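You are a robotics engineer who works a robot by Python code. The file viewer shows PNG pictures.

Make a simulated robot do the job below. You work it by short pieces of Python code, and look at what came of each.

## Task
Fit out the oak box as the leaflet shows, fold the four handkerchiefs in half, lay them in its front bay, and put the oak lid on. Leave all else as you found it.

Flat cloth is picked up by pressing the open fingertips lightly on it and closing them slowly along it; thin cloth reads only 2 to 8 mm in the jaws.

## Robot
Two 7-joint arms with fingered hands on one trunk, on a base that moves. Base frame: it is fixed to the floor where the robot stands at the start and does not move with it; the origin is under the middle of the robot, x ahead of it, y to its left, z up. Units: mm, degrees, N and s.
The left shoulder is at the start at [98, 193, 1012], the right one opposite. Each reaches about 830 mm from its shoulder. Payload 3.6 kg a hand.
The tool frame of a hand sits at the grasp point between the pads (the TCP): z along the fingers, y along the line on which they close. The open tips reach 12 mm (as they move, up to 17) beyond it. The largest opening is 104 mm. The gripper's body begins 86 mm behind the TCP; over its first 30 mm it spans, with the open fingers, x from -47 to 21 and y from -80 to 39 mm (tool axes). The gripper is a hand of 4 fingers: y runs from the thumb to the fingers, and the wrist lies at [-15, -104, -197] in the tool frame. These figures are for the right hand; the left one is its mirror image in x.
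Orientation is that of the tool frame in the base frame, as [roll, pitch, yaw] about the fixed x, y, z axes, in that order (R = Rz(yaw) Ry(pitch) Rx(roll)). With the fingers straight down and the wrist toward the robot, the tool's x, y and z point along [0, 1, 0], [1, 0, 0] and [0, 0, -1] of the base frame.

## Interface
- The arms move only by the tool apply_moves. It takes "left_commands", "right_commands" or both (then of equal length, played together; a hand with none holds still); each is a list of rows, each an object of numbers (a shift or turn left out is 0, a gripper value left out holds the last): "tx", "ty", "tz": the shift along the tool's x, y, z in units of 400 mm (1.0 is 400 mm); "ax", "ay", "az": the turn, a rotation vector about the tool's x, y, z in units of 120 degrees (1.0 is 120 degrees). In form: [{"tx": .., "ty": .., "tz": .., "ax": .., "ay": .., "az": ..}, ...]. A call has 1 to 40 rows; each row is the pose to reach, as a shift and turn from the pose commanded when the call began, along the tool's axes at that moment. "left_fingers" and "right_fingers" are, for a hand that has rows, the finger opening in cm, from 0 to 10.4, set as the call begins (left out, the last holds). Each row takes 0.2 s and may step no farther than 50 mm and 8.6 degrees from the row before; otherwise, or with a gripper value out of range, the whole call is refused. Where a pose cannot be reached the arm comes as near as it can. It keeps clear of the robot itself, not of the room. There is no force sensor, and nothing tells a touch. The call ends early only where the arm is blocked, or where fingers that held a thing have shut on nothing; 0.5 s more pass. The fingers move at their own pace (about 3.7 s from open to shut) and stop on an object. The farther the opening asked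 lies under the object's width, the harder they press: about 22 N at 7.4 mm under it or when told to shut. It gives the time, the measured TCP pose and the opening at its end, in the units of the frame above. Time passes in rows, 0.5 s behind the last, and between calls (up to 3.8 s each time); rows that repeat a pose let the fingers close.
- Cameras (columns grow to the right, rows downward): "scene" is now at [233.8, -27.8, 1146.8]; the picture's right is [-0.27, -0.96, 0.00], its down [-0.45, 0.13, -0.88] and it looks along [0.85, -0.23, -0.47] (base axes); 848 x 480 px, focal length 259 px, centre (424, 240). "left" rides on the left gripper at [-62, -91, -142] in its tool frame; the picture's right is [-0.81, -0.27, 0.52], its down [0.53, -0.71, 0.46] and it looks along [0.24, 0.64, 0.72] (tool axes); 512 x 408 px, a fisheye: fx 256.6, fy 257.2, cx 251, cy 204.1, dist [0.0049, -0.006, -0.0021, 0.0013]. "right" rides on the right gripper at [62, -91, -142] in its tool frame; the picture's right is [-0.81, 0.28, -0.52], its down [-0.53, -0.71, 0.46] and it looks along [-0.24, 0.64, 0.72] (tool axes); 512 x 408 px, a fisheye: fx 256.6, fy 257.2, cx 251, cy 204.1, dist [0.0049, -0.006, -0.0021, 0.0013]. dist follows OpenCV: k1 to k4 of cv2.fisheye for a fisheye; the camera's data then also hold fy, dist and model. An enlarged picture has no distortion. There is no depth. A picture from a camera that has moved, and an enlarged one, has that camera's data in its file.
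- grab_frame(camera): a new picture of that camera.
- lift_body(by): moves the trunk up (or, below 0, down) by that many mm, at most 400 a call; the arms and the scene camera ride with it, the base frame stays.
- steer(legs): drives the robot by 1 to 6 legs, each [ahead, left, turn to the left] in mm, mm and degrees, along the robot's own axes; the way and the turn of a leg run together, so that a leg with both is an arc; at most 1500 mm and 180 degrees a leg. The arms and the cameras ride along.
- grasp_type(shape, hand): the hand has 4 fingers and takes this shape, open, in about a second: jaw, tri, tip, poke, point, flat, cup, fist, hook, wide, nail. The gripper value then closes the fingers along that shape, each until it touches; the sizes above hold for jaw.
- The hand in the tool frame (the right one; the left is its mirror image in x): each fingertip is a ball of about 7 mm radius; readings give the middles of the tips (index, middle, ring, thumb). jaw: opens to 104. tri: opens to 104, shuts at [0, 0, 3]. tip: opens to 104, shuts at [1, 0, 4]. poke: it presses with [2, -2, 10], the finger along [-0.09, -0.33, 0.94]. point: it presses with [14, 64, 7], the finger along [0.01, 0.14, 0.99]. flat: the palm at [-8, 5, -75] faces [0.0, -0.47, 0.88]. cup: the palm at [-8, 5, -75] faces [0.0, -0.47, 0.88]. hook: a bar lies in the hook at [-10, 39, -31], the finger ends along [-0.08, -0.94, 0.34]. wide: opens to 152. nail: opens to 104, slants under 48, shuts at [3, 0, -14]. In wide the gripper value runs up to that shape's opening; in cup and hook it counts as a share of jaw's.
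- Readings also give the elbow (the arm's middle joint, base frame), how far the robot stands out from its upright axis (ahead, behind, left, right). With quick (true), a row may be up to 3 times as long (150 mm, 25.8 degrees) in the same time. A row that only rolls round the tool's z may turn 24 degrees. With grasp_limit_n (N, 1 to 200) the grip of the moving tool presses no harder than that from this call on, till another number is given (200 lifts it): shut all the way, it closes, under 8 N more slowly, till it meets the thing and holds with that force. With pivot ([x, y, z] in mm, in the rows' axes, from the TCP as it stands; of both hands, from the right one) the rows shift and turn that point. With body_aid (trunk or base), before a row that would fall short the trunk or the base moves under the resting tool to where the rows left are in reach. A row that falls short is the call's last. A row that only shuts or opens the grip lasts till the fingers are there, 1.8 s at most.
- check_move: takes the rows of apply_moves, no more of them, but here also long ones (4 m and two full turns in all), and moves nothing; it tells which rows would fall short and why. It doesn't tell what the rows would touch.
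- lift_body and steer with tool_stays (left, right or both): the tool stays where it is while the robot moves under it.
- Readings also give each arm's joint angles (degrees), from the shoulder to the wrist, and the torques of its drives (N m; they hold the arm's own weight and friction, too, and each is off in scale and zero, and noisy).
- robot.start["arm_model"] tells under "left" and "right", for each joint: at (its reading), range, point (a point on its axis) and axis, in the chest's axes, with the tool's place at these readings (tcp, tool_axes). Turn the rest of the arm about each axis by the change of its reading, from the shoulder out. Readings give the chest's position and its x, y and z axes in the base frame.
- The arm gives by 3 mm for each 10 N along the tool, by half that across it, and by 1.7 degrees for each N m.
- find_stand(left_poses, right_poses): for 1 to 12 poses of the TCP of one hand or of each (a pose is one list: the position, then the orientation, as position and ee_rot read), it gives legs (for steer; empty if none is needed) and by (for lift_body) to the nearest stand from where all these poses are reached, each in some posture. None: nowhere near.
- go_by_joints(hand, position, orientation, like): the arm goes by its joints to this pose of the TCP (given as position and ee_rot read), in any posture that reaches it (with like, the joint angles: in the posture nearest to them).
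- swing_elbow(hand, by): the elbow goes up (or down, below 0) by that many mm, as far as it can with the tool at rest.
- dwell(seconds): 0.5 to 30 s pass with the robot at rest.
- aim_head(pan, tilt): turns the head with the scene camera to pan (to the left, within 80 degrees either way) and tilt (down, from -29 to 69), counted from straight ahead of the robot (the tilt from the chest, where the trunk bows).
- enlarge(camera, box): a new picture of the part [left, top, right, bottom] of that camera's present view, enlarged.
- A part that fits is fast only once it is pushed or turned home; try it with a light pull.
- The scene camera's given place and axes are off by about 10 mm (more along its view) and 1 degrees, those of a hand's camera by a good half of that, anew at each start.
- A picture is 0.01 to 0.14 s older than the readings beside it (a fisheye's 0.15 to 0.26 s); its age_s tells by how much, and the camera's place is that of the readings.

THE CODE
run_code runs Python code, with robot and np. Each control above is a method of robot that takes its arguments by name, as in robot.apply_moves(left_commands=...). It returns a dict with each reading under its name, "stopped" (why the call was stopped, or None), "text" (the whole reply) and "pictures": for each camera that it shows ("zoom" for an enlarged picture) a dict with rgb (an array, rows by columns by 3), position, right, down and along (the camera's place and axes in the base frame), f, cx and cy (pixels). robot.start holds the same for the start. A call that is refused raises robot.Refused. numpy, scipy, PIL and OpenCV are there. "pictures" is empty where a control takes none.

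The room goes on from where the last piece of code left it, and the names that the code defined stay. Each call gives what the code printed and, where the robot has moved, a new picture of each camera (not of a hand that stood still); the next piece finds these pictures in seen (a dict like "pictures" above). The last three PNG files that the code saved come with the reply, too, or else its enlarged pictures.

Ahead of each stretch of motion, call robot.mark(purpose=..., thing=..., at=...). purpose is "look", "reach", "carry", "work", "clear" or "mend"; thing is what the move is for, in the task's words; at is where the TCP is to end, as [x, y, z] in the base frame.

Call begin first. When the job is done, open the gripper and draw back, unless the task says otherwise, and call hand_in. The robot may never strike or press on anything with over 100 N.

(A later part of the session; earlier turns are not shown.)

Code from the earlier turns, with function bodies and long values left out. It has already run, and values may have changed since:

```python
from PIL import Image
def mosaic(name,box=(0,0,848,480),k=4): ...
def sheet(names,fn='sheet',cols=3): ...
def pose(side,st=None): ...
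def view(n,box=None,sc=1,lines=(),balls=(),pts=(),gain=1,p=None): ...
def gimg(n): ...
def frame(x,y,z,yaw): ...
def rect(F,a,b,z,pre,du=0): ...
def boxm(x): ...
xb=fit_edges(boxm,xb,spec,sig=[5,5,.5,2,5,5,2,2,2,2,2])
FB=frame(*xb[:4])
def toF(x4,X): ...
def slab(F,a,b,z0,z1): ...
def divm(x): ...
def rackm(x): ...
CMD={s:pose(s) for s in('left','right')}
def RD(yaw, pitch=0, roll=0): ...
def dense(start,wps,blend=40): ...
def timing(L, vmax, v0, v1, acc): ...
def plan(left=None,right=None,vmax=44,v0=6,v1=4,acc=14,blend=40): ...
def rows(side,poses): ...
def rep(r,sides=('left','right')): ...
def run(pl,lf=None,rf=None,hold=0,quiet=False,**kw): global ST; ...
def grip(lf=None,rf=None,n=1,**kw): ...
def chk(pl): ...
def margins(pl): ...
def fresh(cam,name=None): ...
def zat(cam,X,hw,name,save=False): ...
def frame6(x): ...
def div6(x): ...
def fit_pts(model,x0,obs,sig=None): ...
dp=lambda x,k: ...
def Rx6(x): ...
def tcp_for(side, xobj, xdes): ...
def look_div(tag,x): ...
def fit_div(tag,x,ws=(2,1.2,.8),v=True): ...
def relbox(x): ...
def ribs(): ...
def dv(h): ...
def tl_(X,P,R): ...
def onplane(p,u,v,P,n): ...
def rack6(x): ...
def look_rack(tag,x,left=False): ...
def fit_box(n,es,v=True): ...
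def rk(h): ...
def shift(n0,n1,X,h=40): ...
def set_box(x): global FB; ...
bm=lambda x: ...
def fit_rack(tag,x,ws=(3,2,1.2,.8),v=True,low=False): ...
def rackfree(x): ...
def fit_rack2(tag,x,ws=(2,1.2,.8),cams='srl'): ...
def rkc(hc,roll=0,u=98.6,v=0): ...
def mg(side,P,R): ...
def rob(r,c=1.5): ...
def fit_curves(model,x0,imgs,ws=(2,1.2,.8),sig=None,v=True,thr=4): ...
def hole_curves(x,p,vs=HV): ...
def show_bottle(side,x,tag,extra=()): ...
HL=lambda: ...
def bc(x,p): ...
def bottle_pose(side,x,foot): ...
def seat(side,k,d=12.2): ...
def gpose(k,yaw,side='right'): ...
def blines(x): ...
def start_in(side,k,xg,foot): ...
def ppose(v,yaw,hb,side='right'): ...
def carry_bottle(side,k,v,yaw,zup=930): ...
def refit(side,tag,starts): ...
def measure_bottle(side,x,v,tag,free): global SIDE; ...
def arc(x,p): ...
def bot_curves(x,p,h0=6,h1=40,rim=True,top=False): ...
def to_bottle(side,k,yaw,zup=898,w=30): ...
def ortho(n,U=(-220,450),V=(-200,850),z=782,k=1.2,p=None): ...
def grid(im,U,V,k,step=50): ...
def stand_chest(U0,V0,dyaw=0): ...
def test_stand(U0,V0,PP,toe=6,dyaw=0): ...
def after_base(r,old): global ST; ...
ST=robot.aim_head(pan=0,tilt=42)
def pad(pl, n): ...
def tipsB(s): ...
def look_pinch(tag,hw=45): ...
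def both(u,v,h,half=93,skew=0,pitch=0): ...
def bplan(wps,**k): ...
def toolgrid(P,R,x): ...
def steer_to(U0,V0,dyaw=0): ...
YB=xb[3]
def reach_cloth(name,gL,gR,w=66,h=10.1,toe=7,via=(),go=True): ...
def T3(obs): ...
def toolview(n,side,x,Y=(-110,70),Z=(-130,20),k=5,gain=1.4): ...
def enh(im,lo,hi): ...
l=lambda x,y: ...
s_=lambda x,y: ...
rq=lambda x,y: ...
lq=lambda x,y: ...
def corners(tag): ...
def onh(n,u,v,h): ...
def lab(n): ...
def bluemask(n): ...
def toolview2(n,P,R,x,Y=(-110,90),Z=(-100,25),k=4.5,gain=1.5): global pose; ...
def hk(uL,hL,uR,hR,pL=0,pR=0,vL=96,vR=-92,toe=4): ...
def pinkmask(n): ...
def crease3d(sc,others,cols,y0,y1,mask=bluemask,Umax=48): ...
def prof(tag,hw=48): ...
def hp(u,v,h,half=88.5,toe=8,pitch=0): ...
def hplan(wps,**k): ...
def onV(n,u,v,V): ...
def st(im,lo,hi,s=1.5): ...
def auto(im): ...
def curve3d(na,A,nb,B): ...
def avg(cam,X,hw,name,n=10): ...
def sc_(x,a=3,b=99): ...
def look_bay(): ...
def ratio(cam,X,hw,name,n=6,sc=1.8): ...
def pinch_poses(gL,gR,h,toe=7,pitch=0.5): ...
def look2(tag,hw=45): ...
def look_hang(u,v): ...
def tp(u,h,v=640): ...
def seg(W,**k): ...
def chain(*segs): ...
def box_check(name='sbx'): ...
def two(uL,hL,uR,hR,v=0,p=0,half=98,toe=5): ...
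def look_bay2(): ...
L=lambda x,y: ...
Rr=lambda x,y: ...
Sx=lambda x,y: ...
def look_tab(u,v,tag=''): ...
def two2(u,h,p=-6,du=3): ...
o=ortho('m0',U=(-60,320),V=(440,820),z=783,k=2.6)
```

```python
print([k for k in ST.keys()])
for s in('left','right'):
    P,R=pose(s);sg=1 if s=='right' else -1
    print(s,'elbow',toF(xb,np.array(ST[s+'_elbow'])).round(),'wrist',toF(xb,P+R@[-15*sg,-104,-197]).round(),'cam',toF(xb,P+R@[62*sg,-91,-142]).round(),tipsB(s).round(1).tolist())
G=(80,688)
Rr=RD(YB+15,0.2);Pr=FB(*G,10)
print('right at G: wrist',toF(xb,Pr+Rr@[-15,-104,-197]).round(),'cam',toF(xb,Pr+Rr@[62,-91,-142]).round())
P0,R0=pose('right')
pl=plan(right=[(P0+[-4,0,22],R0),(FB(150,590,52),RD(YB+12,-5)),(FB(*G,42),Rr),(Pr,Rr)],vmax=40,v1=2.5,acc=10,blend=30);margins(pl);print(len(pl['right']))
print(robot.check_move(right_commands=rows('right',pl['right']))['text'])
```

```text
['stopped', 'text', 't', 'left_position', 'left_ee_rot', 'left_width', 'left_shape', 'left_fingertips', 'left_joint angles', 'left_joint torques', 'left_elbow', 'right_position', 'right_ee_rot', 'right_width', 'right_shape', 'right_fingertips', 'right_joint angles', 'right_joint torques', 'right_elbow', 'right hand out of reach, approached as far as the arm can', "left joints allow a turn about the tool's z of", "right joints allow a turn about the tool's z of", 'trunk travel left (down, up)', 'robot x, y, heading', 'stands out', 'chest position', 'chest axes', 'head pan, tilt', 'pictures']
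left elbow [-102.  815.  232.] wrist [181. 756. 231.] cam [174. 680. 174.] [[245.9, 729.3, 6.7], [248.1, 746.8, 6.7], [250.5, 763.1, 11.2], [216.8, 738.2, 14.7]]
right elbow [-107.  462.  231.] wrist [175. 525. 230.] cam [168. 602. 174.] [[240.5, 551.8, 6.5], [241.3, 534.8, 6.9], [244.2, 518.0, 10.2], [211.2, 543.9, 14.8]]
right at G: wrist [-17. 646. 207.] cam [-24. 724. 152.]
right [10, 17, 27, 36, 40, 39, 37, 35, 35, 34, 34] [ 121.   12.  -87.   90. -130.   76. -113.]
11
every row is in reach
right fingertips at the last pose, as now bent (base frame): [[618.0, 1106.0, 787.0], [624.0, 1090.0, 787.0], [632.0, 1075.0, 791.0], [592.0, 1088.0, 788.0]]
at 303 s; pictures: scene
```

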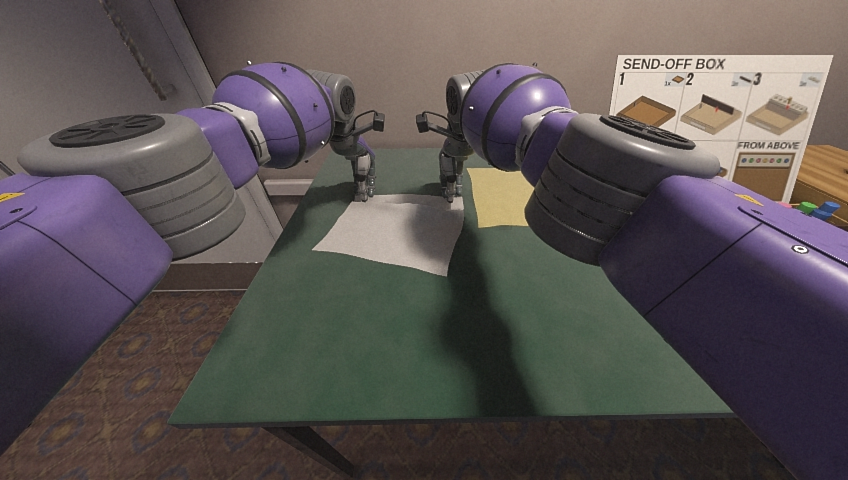

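```python
G=np.array([80,682.])
Rr=RD(YB+15,0.2);Pr=FB(*G,10)
P0,R0=pose('right')
pl=plan(right=[(P0+[-4,0,24],R0),(FB(105,580,48),RD(YB+13,-4)),(FB(*G,42),Rr),(Pr,Rr)],vmax=40,v1=2.5,acc=10,blend=35);margins(pl)
robot.mark(purpose="mend", thing="white handkerchief", at=Pr.tolist())
run(pl,rf=50)
print(tipsB('right').round(1).tolist(),tipsB('left').round(1).tolist())
look_tab(130,650)
```

```text
right [9, 15, 26, 35, 39, 38, 38, 37, 36, 35, 34, 34] [ 120.   13.  -86.   91. -130.   76. -114.]
right t 305.6 pos [ 607.5 1088.6  792. ] err [-0.03 -0.21  0.6 ] rot [-179.9, -0.2, 113.7] w 49.6 q [121.2, 12.8, -87.1, 90.7, -129.1, 75.2, -113.3]
[[109.2, 696.2, 7.1], [114.1, 679.7, 6.2], [118.5, 663.4, 10.2], [48.2, 673.7, 8.0]] [[245.6, 729.2, 6.9], [247.9, 746.5, 6.8], [250.4, 762.7, 11.3], [216.7, 737.9, 14.8]]
at 306 s; pictures: scene, right, a.png, b.png
```

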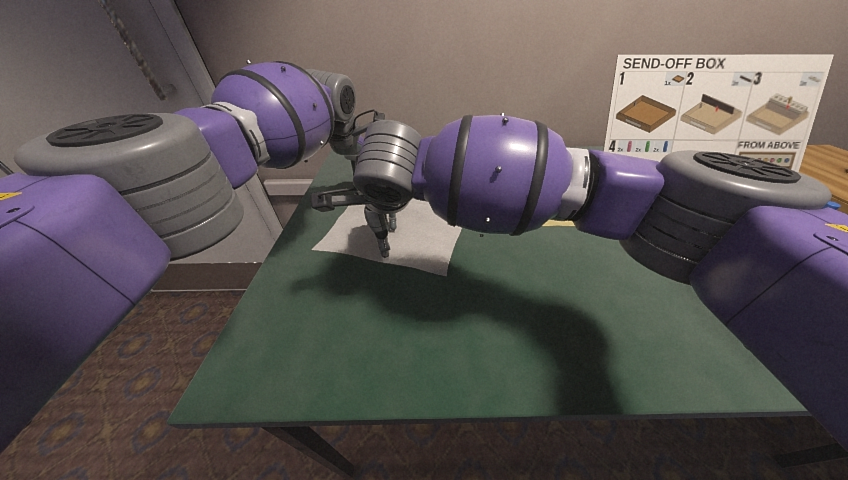

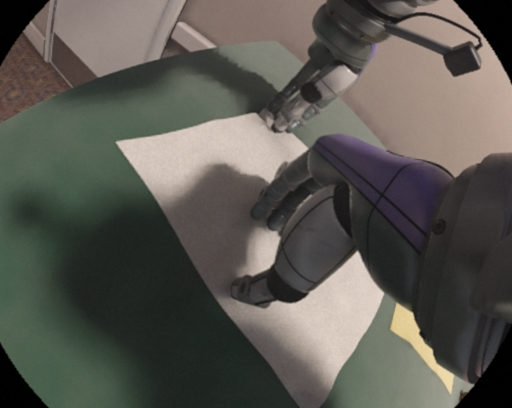

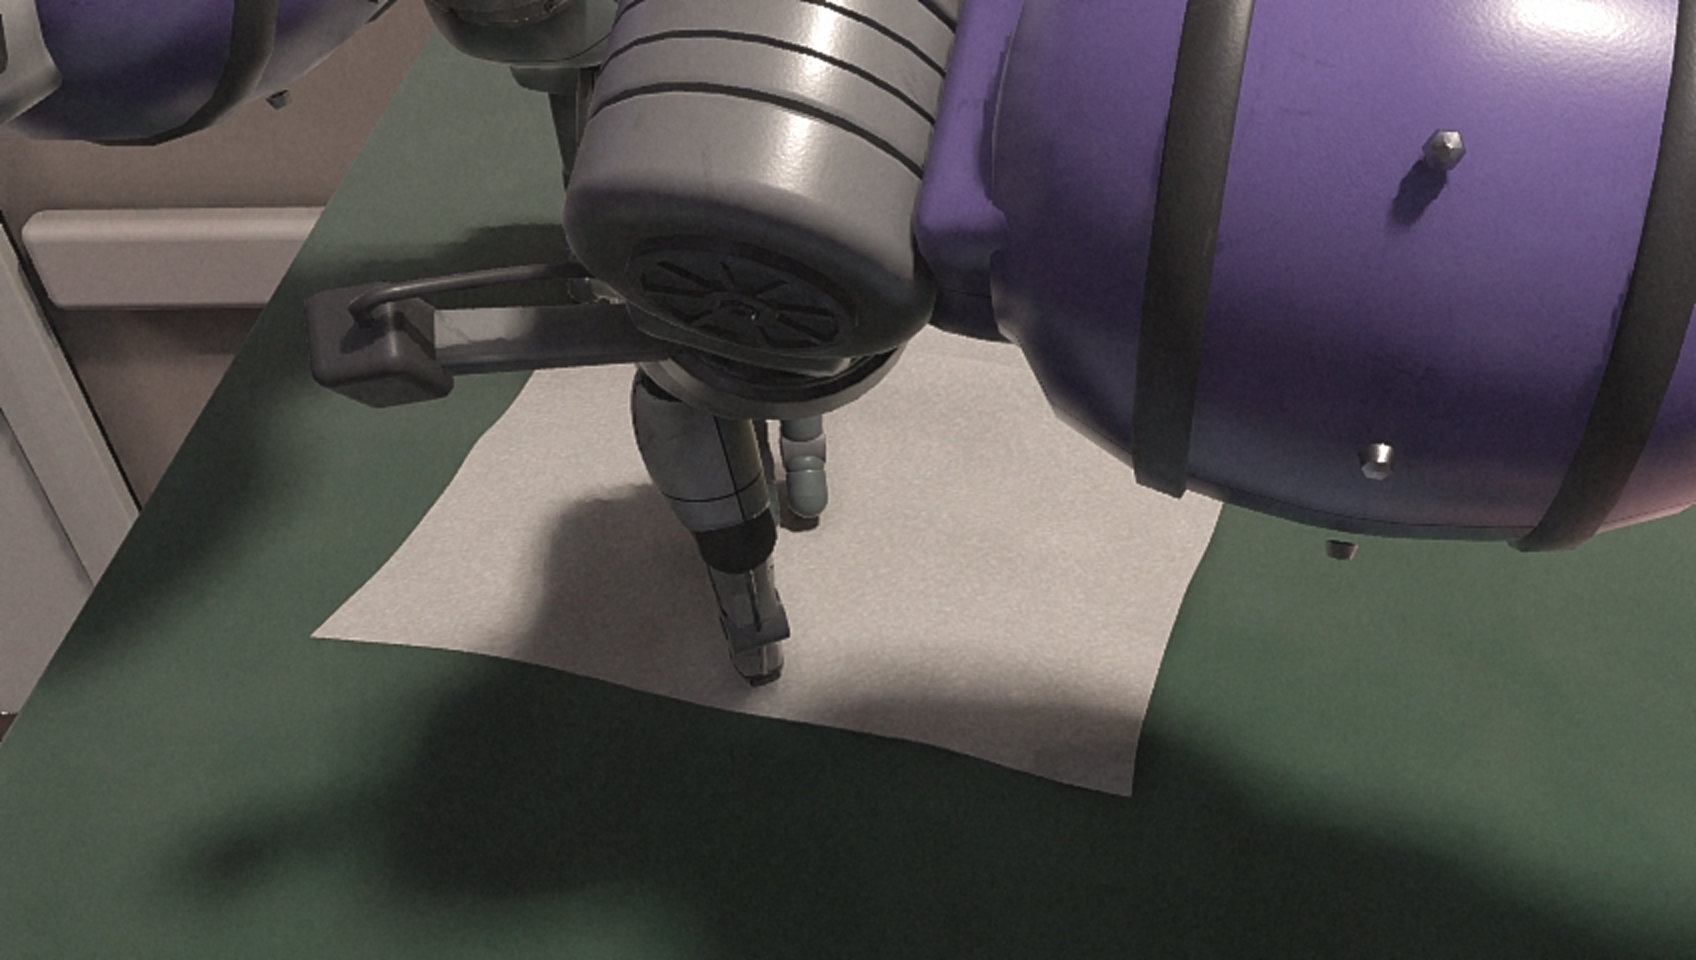

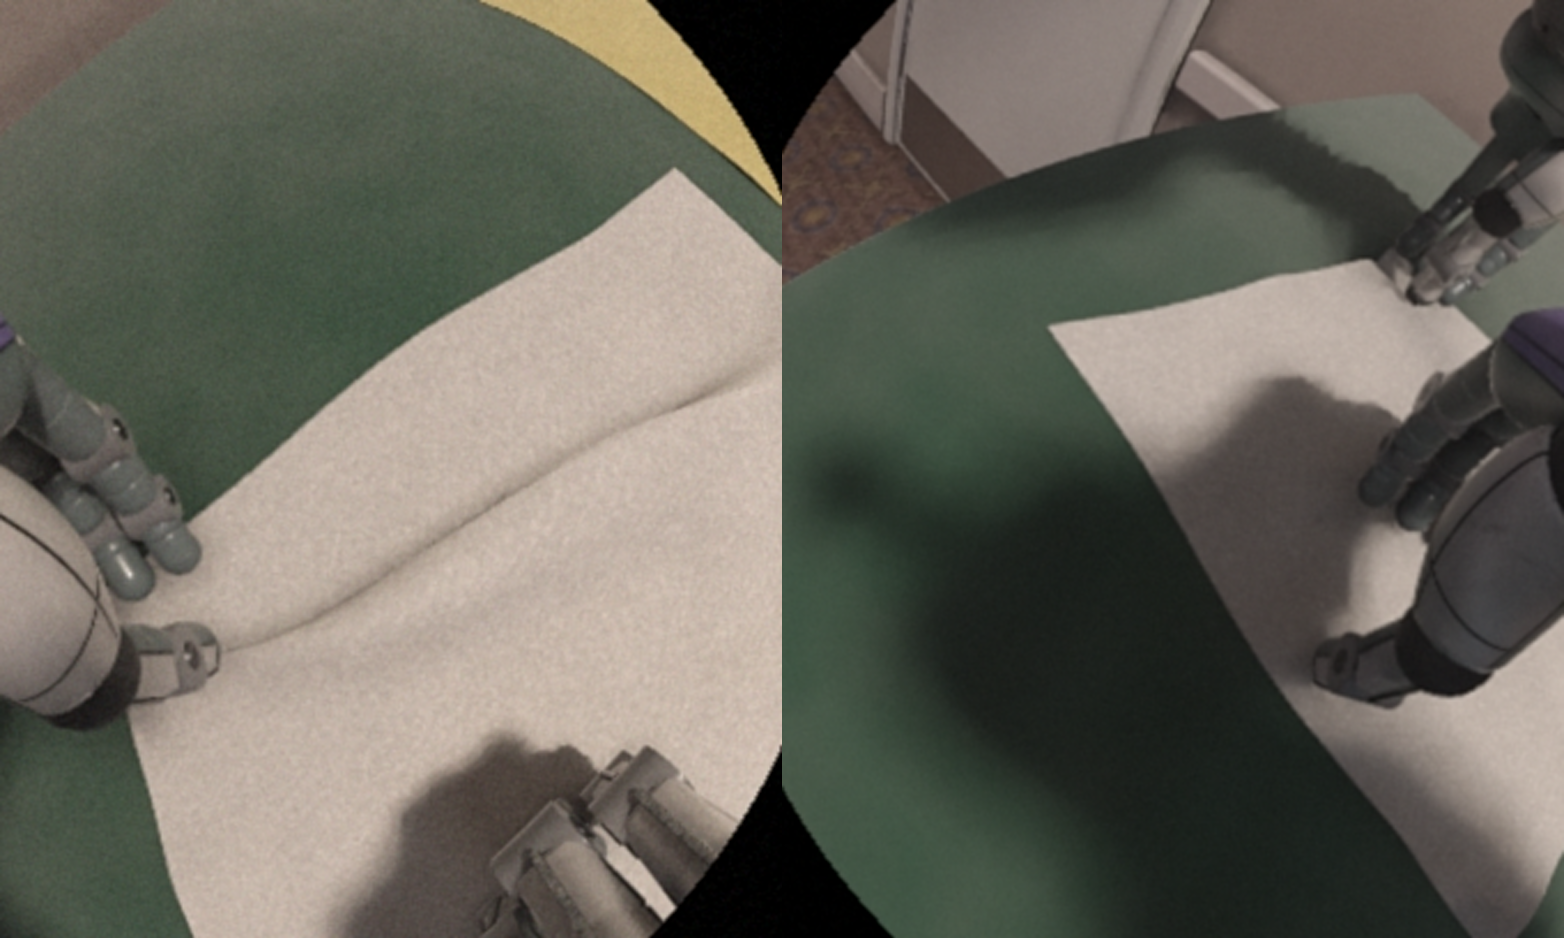

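```python
Pv=np.array([190,513.]);W=[]
for a in (4.2,8.4,12.5):
    c,s_=np.cos(np.radians(a)),np.sin(np.radians(a));d=G-Pv
    g=Pv+[c*d[0]-s_*d[1]-8*a/12.5,s_*d[0]+c*d[1]]
    W.append((FB(*g,9.9),RD(YB+15+a,0.2)))
print(g)
pl=plan(right=W,vmax=11,v0=4,v1=3,acc=4,blend=10);margins(pl)
robot.mark(purpose="mend", thing="white handkerchief", at=W[-1][0].tolist())
run(pl)
look_tab(130,650)
```

```text
[ 38.03 654.19]
right [35, 35, 35, 36, 36, 37, 37, 37] [ 121.   23.  -87.  105. -127.   71. -121.]
right t 307.7 pos [ 570.4 1054.7  792.4] err [ 0.1 -0.2  1.1] rot [179.8, 0.0, 126.4] w 50.3 q [120.8, 22.9, -87.1, 104.7, -126.7, 70.7, -121.2]
at 308 s; pictures: scene, right, a.png, b.png
```

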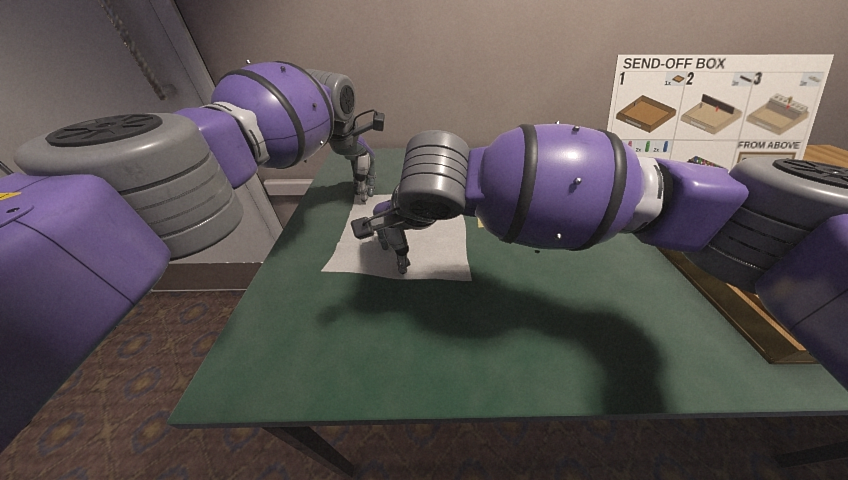

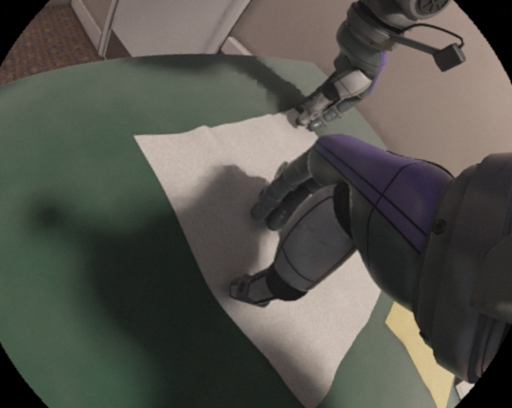

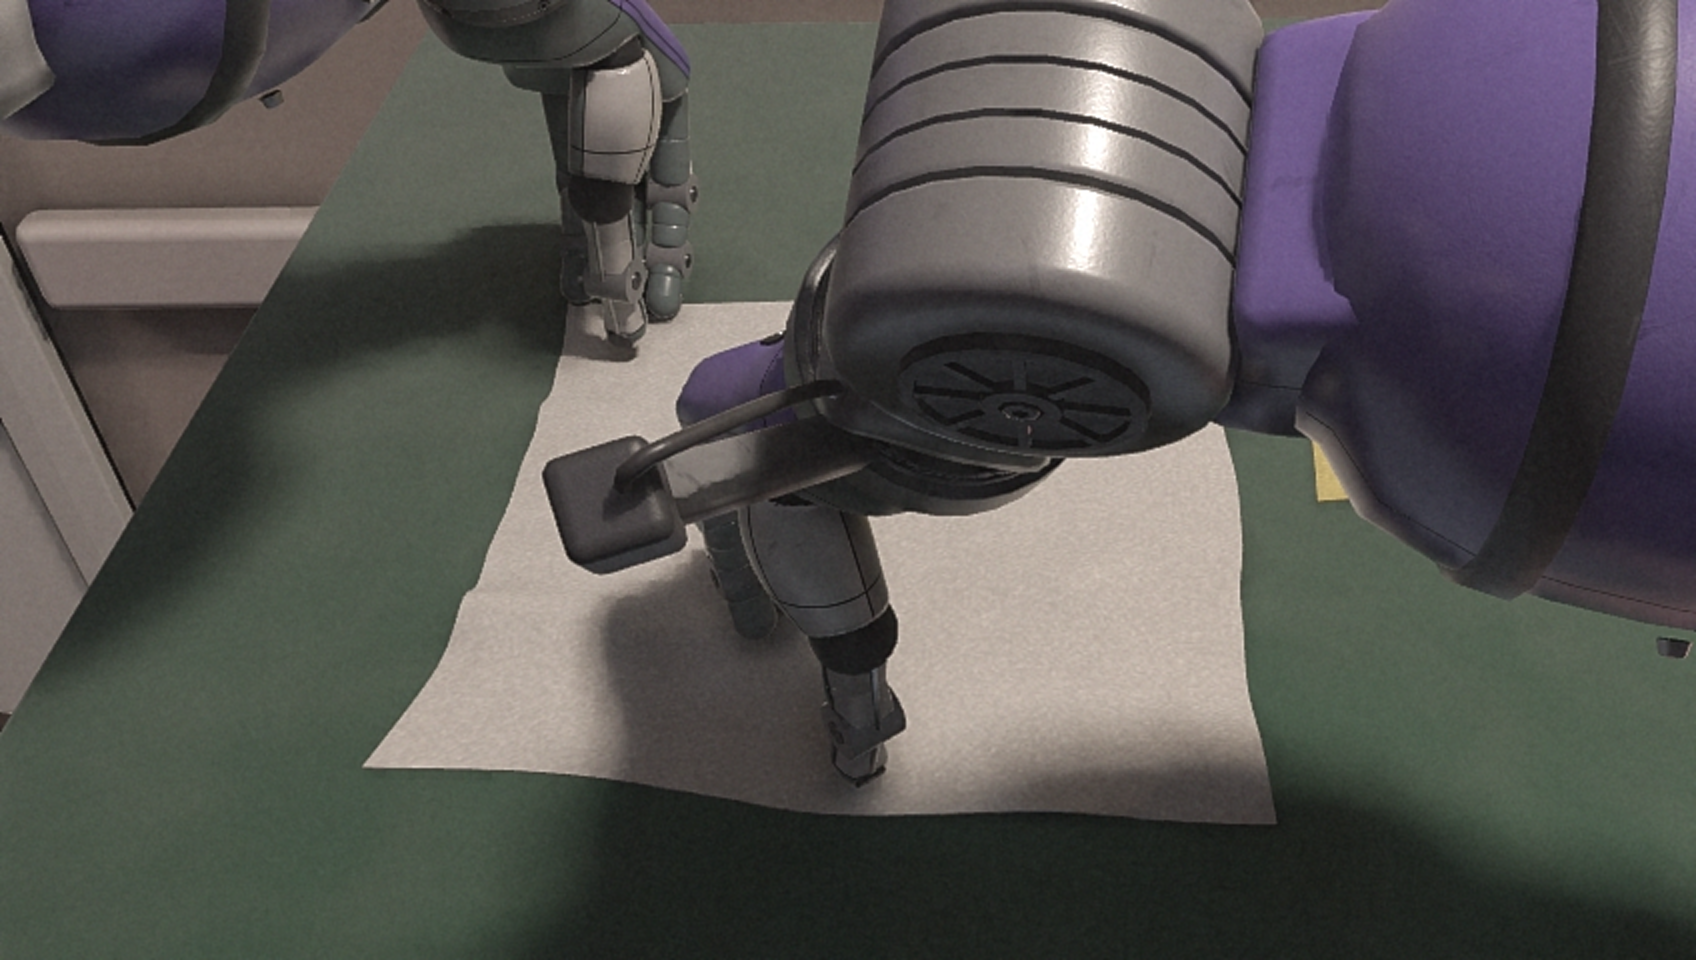

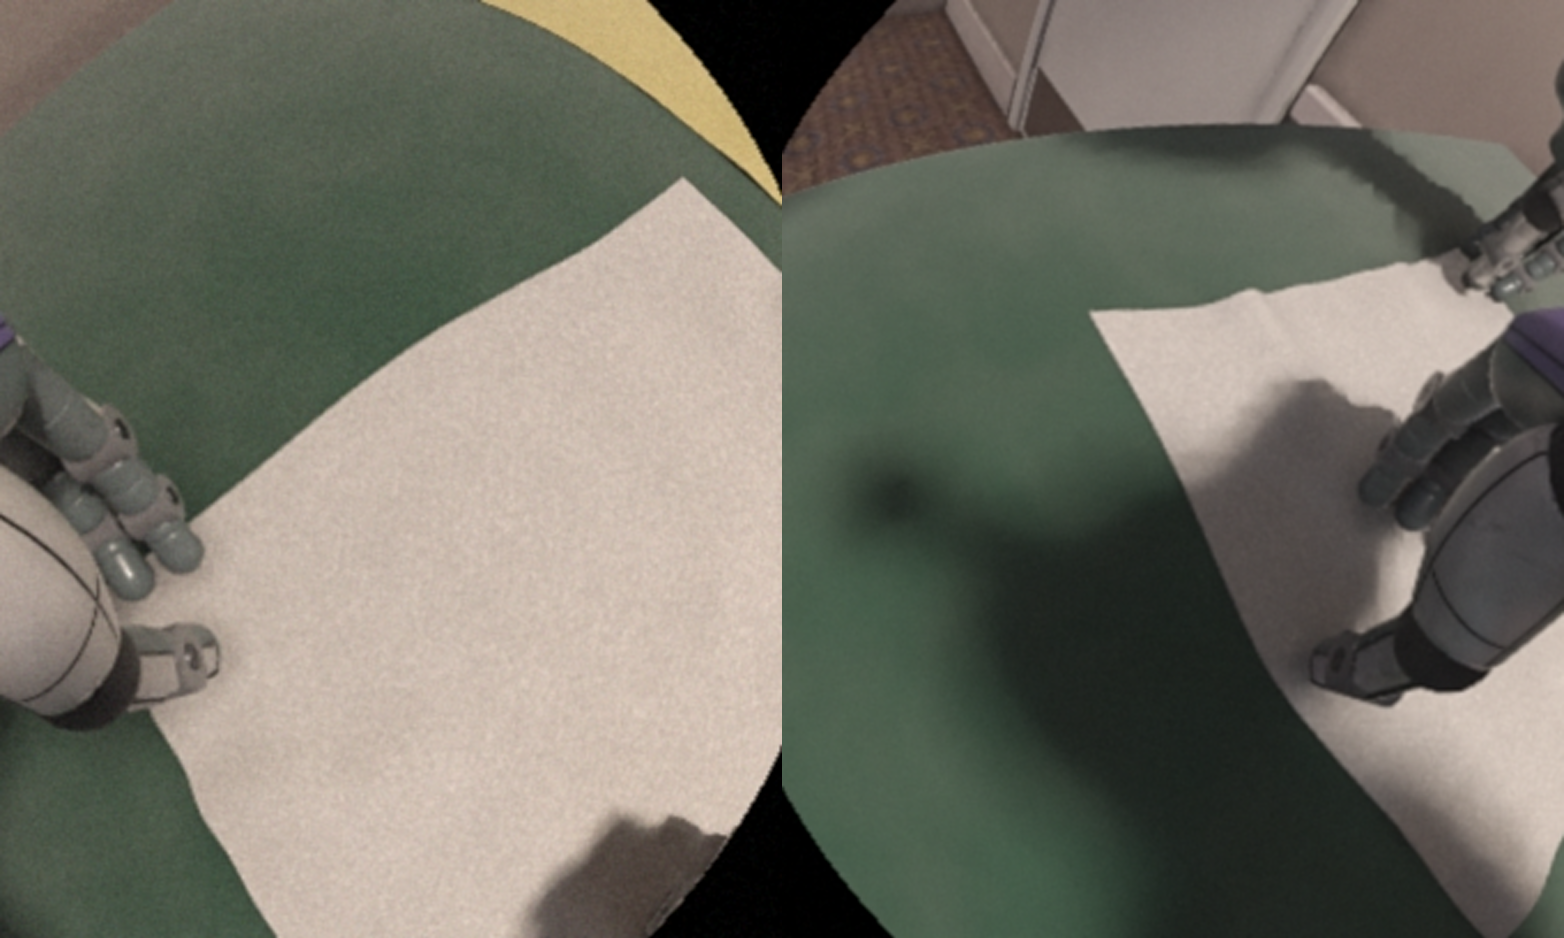

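```python
mosaic('m0',box=(212,180,636,420))
Ur,Vr=(-60,300),(470,830)
o1=grid(ortho('m0',U=Ur,V=Vr,z=783,k=2.6),Ur,Vr,2.6)
o2=grid(ortho('lc',U=Ur,V=Vr,z=783,k=2.6),Ur,Vr,2.6)
o3=grid(ortho('rc',U=Ur,V=Vr,z=783,k=2.6),Ur,Vr,2.6)
sheet([o1,o2],cols=2,fn='c');Image.fromarray(o3).save('d.png')
```

```text
at 308 s; pictures: c.png, d.png
```

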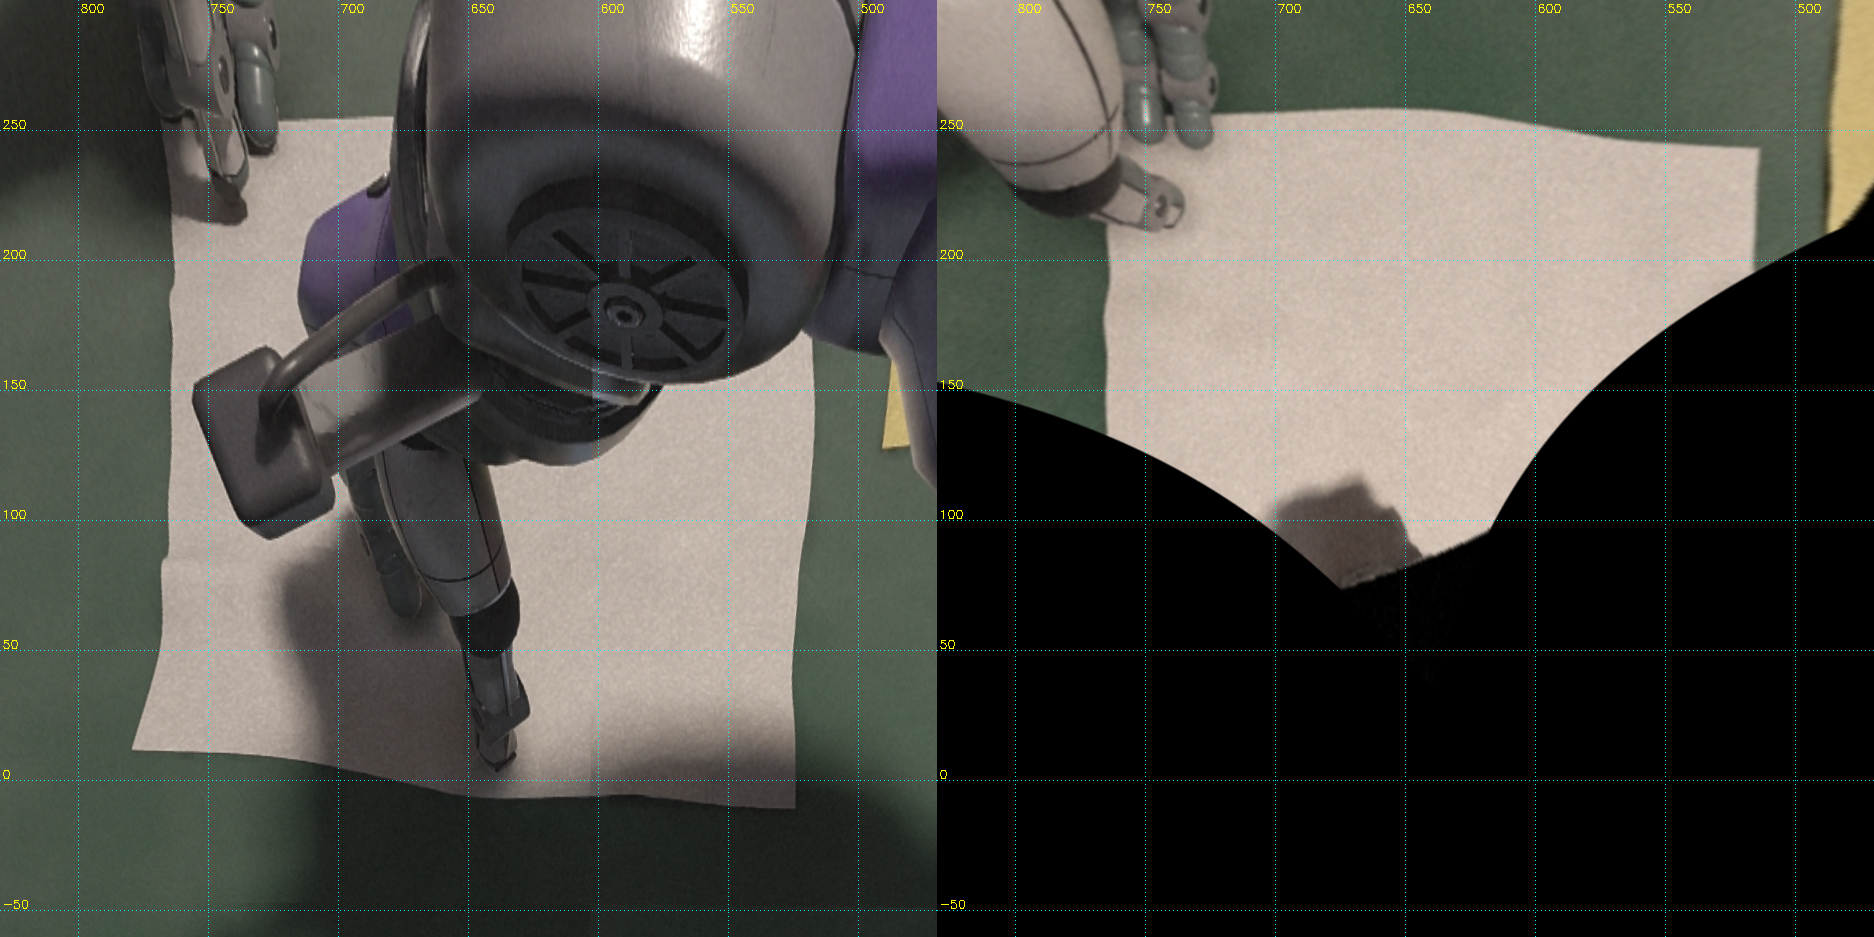

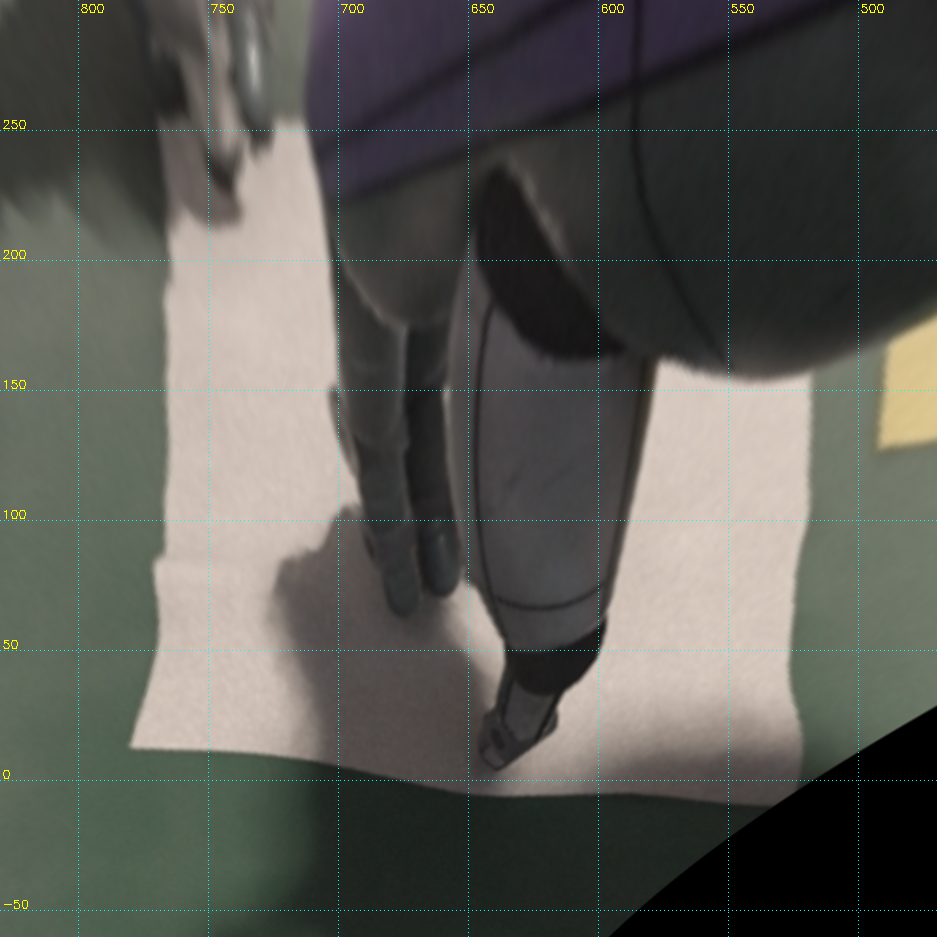

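```python
gL,gR=(131.5,734.5),(123.5,546.5)
PL,RL=pose('left');PR,RR=pose('right')
A=pinch_poses(gL,gR,44,6,0.1);B=pinch_poses(gL,gR,10.1,6,0.1)
pl=plan(left=[(PL+[-5,0,26],RL),A[0],B[0]],right=[(PR+[0,-3,30],RR),A[1],B[1]],vmax=34,v1=2.5,acc=9,blend=28);margins(pl)
print(len(pl['left']),[toF(xb,p[0]).round().tolist() for p in pl['left']])
robot.mark(purpose="reach", thing="white handkerchief", at=B[1][0].tolist())
run(pl,lf=50,rf=50)
for s in('left','right'):print(tipsB(s).round(1).tolist())
look_tab(125,640)
mosaic('m0',box=(212,180,636,420))
Image.fromarray(grid(ortho('m0',U=Ur,V=Vr,z=783,k=2.6),Ur,Vr,2.6)).save('c.png')
```

```text
left [27, 31, 40, 40, 40, 40, 41, 42, 43, 43] [127.  42. -94.  96.  60. -61.  54.]
right [38, 39, 40, 40, 40, 39, 38, 37, 36, 36] [ 121.   29.  -86.   94. -128.   74. -115.]
10 [[232.0, 737.0, 22.0], [228.0, 737.0, 35.0], [213.0, 737.0, 41.0], [188.0, 736.0, 42.0], [163.0, 735.0, 43.0], [142.0, 735.0, 43.0], [133.0, 735.0, 35.0], [131.0, 734.0, 23.0], [131.0, 734.0, 14.0], [131.0, 734.0, 10.0]]
left t 310.2 pos [ 650.6 1149.   792.4] err [0.2  0.44 0.9 ] rot [180.0, -0.1, 90.3] w 50.3 q [128.9, 41.9, -97.1, 95.4, 61.1, -59.6, 54.7]
right t 310.2 pos [671.9 961.1 792.1] err [ 0.67 -0.44  0.6 ] rot [-179.8, 0.1, 102.3] w 50.7 q [121.1, 29.2, -86.2, 93.5, -128.2, 73.8, -115.1]
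[[162.1, 724.7, 7.2], [164.7, 741.0, 6.8], [167.8, 757.6, 10.7], [99.7, 739.8, 7.3]]
[[155.6, 554.3, 7.1], [157.2, 537.2, 6.3], [158.2, 520.3, 10.4], [91.0, 543.4, 8.5]]
at 310 s; pictures: scene, right, left, a.png, b.png, c.png
```

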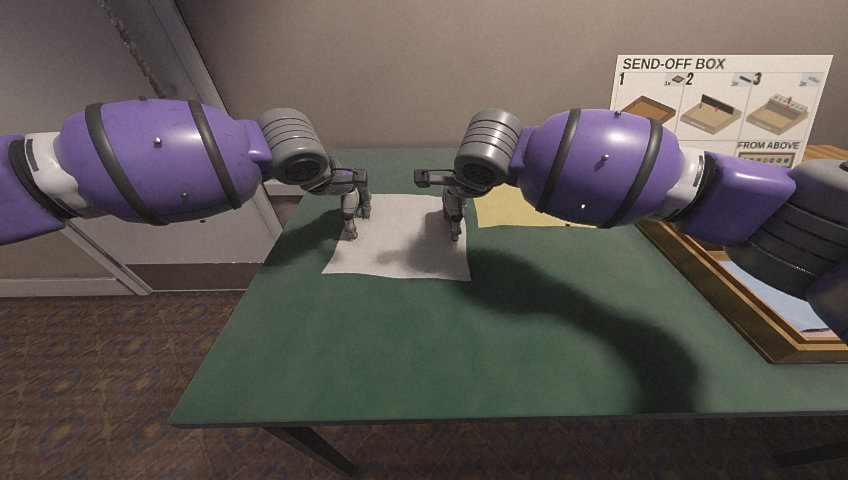

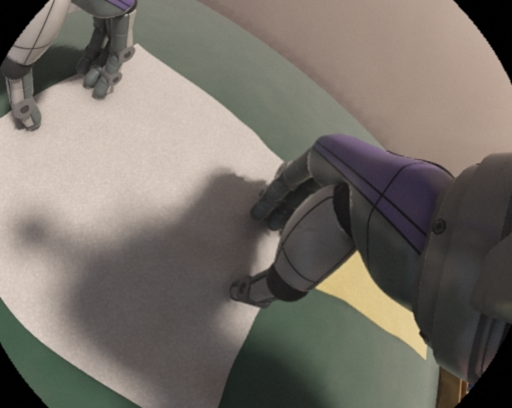

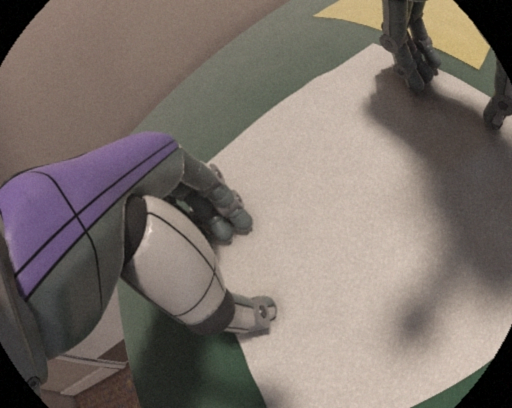

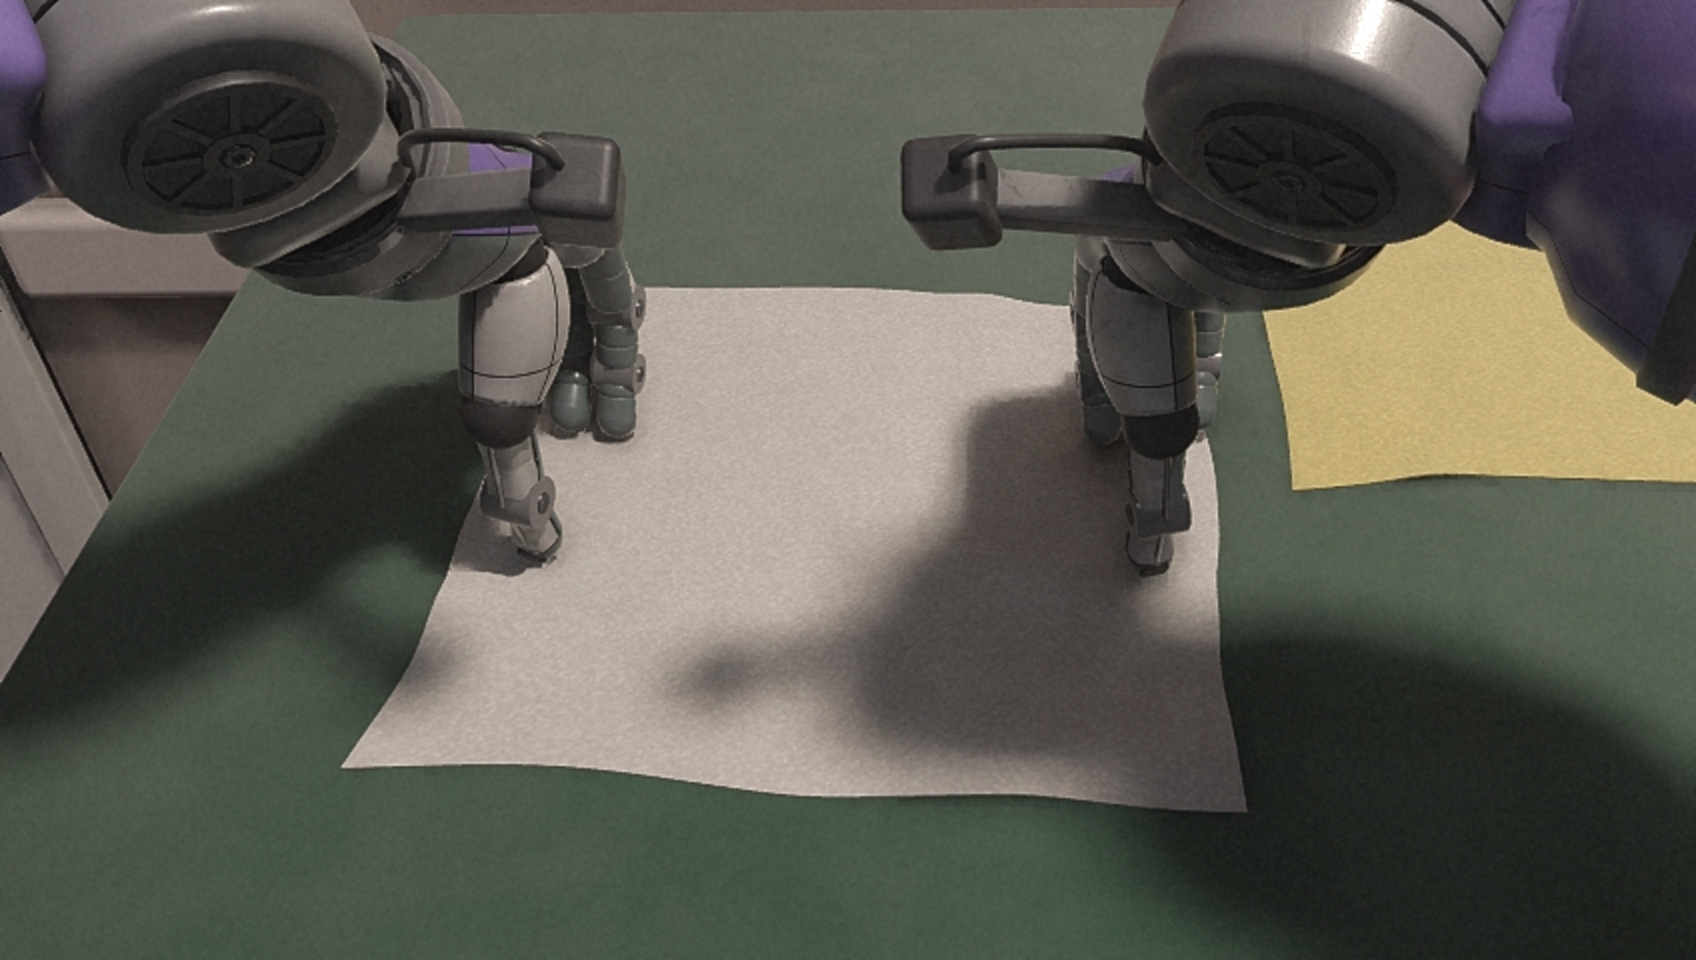

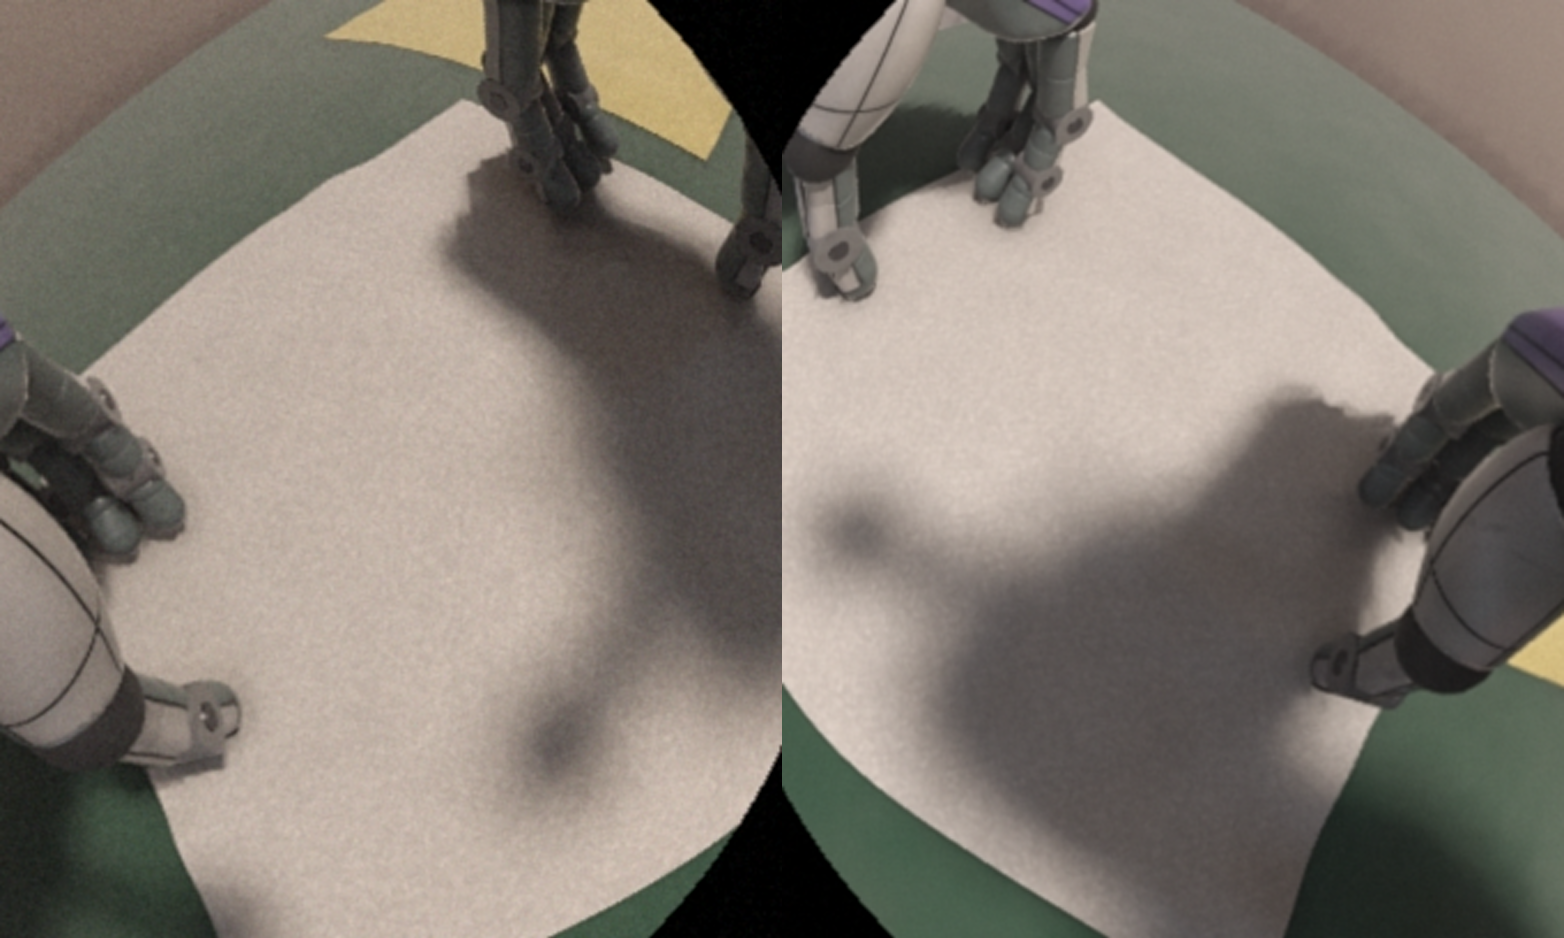

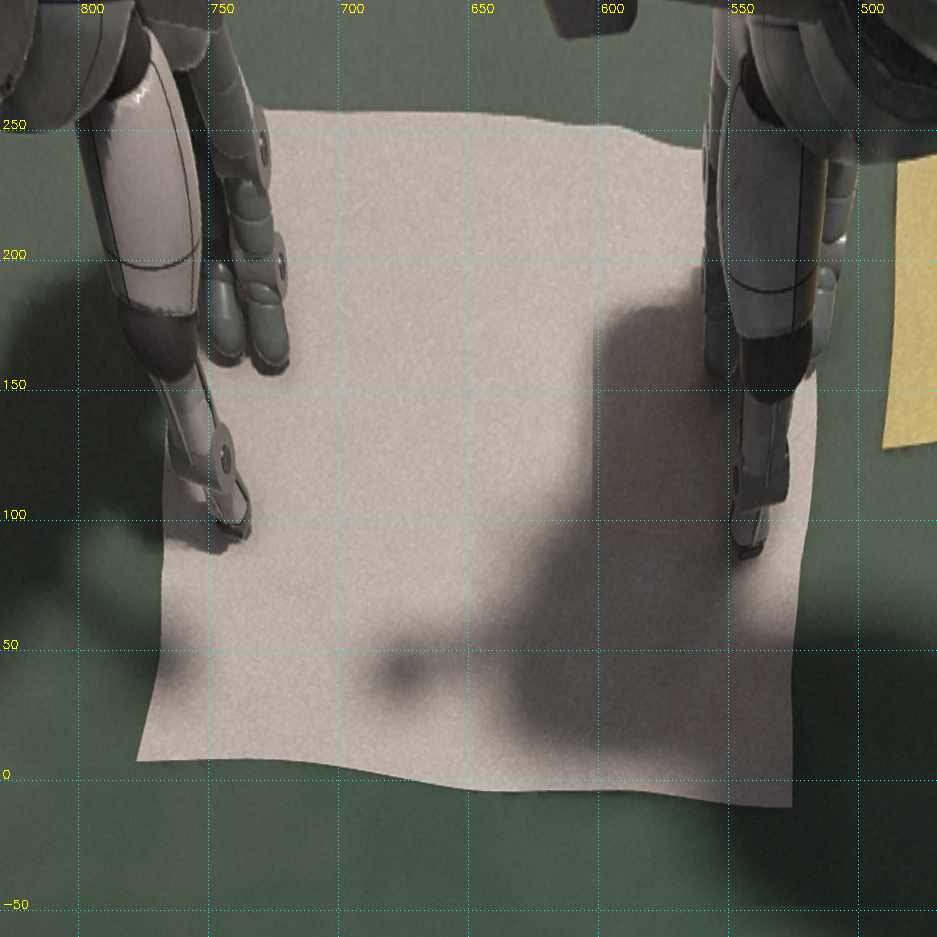

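```python
Pc,Rc=CMD['left']
d=FB(7,0,0)-FB(0,0,0)
robot.mark(purpose="reach", thing="white handkerchief", at=(Pc+d).tolist())
run({'left':[(Pc+[0,0,6],Rc),(Pc+d*0.8+[0,0,7],Rc),(Pc+d+[0,0,3],Rc),(Pc+d,Rc)]})
print(tipsB('left').round(1).tolist())
mosaic('m0',box=(212,180,636,420))
Image.fromarray(grid(ortho('m0',U=Ur,V=Vr,z=783,k=2.6),Ur,Vr,2.6)).save('c.png')
```

```text
left t 311.4 pos [ 657.8 1150.2  792.4] err [0.48 0.57 0.9 ] rot [180.0, -0.1, 90.3] w 50.3 q [128.6, 41.0, -96.7, 93.3, 61.6, -59.2, 53.4]
[[169.4, 724.8, 7.2], [172.0, 741.1, 6.8], [175.1, 757.7, 10.7], [107.0, 739.9, 7.3]]
at 311 s; pictures: scene, left, c.png
```

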